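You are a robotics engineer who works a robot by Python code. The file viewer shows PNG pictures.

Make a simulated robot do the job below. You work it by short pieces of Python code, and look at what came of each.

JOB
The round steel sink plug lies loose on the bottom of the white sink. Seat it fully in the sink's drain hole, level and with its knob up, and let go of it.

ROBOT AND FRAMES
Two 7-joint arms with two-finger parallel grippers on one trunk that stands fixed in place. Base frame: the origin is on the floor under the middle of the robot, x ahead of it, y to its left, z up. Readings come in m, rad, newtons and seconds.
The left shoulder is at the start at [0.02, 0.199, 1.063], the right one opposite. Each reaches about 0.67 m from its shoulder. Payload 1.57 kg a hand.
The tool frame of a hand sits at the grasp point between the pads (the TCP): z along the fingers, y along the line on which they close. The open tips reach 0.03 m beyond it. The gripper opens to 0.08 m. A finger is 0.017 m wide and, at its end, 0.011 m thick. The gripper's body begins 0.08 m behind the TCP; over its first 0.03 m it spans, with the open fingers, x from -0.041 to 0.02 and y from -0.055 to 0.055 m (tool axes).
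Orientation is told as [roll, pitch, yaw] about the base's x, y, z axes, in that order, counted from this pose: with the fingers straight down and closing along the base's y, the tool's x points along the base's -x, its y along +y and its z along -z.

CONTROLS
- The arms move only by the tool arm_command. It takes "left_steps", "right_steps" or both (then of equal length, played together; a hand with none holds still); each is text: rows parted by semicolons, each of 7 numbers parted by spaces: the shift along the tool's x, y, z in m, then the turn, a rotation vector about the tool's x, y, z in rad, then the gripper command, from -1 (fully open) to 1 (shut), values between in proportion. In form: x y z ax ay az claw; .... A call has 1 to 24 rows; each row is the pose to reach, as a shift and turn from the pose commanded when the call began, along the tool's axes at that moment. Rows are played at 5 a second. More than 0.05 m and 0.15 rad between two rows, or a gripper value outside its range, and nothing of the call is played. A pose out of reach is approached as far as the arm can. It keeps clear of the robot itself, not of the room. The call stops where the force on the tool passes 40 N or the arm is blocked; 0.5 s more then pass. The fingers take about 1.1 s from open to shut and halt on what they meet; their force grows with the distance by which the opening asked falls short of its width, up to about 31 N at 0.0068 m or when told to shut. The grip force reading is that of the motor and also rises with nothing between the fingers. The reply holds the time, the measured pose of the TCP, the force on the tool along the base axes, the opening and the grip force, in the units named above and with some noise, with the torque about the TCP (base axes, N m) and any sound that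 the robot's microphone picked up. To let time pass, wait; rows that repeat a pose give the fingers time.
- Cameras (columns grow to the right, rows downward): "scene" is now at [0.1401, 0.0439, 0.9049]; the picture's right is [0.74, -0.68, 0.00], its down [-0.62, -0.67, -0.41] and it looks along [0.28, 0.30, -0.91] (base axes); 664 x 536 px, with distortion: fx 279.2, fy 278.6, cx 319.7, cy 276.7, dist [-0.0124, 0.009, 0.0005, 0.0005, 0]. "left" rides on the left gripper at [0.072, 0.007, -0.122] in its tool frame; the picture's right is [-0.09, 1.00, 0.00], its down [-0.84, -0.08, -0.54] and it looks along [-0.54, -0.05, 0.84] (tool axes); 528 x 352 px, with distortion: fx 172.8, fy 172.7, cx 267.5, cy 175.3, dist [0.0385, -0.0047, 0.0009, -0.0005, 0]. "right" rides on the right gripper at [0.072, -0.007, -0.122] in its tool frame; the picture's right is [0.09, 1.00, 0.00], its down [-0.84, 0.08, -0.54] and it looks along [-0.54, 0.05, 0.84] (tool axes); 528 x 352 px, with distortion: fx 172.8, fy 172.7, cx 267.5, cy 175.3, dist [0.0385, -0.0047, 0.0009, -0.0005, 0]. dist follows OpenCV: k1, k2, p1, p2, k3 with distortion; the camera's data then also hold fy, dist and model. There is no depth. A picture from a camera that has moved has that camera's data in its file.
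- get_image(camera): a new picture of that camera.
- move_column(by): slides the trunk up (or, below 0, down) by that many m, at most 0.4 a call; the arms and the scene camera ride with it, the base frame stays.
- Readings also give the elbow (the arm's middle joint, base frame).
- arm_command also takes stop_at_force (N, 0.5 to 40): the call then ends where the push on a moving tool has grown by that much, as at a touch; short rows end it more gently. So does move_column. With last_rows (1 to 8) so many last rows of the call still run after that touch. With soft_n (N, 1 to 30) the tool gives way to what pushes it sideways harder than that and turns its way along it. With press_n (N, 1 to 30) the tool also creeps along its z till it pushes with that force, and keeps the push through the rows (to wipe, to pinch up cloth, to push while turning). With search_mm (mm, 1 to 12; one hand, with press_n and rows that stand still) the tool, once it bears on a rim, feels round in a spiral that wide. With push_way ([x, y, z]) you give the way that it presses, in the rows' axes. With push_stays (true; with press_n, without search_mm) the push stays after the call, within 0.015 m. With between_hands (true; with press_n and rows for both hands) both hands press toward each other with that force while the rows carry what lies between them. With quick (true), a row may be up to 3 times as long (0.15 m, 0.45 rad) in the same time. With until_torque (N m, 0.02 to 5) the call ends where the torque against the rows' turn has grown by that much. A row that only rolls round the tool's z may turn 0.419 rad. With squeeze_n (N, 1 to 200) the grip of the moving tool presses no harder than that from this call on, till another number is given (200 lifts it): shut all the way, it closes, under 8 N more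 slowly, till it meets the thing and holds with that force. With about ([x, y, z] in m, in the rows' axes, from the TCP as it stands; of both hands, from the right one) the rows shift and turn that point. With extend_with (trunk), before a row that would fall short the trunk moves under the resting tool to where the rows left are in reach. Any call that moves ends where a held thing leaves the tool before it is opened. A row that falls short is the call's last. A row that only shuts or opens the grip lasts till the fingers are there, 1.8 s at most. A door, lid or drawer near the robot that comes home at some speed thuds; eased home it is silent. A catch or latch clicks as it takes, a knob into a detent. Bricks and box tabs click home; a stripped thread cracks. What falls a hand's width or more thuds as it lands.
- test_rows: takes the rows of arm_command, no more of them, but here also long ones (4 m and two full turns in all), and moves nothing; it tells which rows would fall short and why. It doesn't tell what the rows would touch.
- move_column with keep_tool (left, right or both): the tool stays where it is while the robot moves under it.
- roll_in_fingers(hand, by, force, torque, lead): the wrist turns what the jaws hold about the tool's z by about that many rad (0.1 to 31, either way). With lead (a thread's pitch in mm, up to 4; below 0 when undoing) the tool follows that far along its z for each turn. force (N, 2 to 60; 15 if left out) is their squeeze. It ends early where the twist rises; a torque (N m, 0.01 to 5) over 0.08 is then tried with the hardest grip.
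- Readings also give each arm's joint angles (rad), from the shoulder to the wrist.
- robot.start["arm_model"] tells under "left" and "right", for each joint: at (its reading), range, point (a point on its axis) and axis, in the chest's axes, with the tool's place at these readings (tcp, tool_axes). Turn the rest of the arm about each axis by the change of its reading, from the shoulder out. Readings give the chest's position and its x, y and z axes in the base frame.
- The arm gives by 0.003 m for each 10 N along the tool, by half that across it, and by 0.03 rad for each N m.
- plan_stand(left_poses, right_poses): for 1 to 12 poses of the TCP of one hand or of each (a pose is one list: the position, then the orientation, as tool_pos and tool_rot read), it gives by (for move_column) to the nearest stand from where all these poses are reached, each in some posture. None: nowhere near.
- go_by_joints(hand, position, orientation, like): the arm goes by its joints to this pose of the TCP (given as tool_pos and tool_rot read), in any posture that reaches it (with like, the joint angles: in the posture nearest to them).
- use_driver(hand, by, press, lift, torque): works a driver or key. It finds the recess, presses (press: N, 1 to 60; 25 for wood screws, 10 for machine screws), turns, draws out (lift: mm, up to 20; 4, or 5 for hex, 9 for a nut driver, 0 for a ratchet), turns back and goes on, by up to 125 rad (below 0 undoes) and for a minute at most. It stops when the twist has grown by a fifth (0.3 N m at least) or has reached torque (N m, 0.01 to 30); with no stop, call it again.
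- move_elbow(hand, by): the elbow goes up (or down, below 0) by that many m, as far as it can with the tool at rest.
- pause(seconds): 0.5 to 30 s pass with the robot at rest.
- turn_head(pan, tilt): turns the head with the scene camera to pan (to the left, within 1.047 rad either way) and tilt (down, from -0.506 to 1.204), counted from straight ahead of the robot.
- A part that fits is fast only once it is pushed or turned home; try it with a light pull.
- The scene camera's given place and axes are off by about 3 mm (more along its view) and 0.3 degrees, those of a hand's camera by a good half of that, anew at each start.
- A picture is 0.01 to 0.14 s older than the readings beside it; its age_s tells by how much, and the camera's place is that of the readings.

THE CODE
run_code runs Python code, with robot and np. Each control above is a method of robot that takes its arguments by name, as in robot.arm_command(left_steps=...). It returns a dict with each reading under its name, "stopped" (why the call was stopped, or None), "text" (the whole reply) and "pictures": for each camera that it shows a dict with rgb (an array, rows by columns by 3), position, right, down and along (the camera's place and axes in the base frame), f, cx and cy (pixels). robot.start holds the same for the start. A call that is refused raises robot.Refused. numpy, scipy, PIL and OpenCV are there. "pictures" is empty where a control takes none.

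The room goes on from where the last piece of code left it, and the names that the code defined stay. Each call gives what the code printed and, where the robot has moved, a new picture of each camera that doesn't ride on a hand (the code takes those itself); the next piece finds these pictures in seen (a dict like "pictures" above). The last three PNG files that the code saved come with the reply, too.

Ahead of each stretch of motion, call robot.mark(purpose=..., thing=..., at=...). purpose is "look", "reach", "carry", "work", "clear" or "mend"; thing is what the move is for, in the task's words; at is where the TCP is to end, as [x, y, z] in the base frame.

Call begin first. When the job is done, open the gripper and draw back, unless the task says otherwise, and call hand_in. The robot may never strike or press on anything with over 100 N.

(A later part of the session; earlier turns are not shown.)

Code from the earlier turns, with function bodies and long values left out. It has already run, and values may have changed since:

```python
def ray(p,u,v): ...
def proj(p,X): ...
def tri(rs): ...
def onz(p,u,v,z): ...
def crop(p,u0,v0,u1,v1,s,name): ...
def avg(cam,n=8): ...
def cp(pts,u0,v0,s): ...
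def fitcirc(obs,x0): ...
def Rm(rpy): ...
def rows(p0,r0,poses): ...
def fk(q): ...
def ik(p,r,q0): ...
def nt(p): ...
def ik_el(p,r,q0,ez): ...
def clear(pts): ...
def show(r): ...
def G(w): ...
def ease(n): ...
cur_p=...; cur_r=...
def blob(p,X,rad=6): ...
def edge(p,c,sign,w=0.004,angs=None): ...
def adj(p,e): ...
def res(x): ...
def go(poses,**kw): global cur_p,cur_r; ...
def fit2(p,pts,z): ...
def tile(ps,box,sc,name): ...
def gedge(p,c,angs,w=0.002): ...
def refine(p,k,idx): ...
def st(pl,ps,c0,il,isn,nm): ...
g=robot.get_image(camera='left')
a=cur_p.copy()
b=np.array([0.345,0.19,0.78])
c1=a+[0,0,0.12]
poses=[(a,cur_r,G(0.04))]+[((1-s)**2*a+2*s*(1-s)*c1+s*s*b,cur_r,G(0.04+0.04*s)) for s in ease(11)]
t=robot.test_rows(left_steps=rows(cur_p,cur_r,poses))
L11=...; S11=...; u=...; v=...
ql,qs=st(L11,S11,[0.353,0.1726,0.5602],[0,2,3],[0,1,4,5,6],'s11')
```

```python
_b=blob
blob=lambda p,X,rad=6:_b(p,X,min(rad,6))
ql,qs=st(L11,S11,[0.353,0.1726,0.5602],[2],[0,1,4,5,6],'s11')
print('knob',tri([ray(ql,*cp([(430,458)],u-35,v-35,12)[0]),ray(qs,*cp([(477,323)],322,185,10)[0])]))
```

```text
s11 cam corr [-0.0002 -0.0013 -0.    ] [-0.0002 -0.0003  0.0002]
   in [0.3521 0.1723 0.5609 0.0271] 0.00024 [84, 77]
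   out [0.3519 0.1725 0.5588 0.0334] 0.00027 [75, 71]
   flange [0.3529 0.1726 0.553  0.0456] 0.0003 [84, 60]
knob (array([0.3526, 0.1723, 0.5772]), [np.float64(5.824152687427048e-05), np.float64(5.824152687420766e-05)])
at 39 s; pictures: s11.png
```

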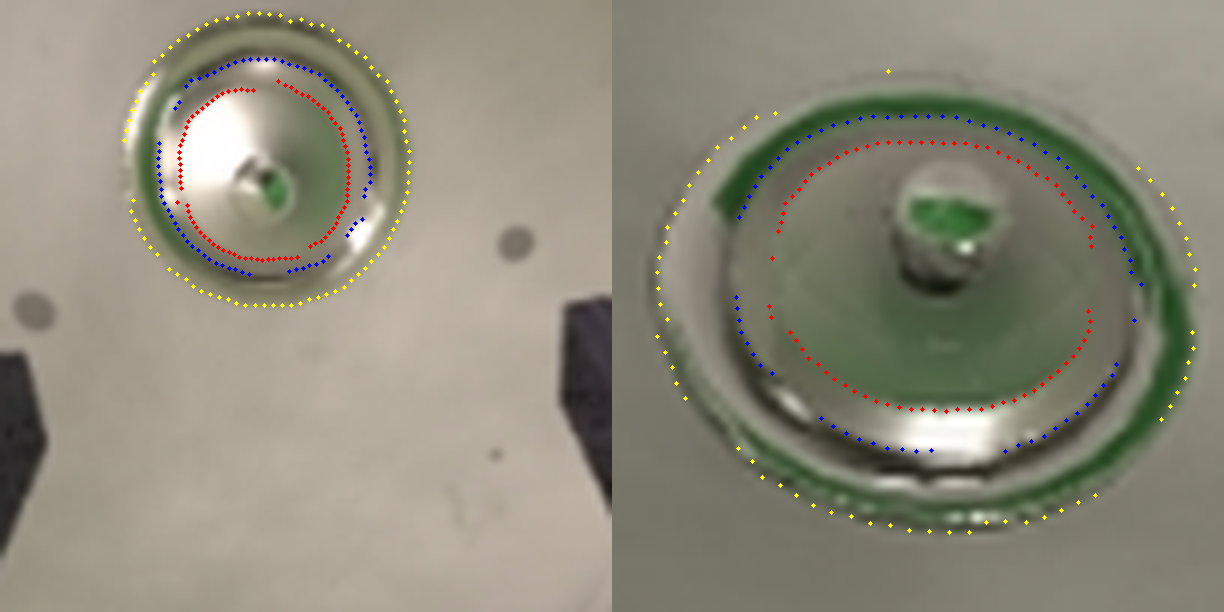

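Request:
hand_in()

```text
Handed in.
```

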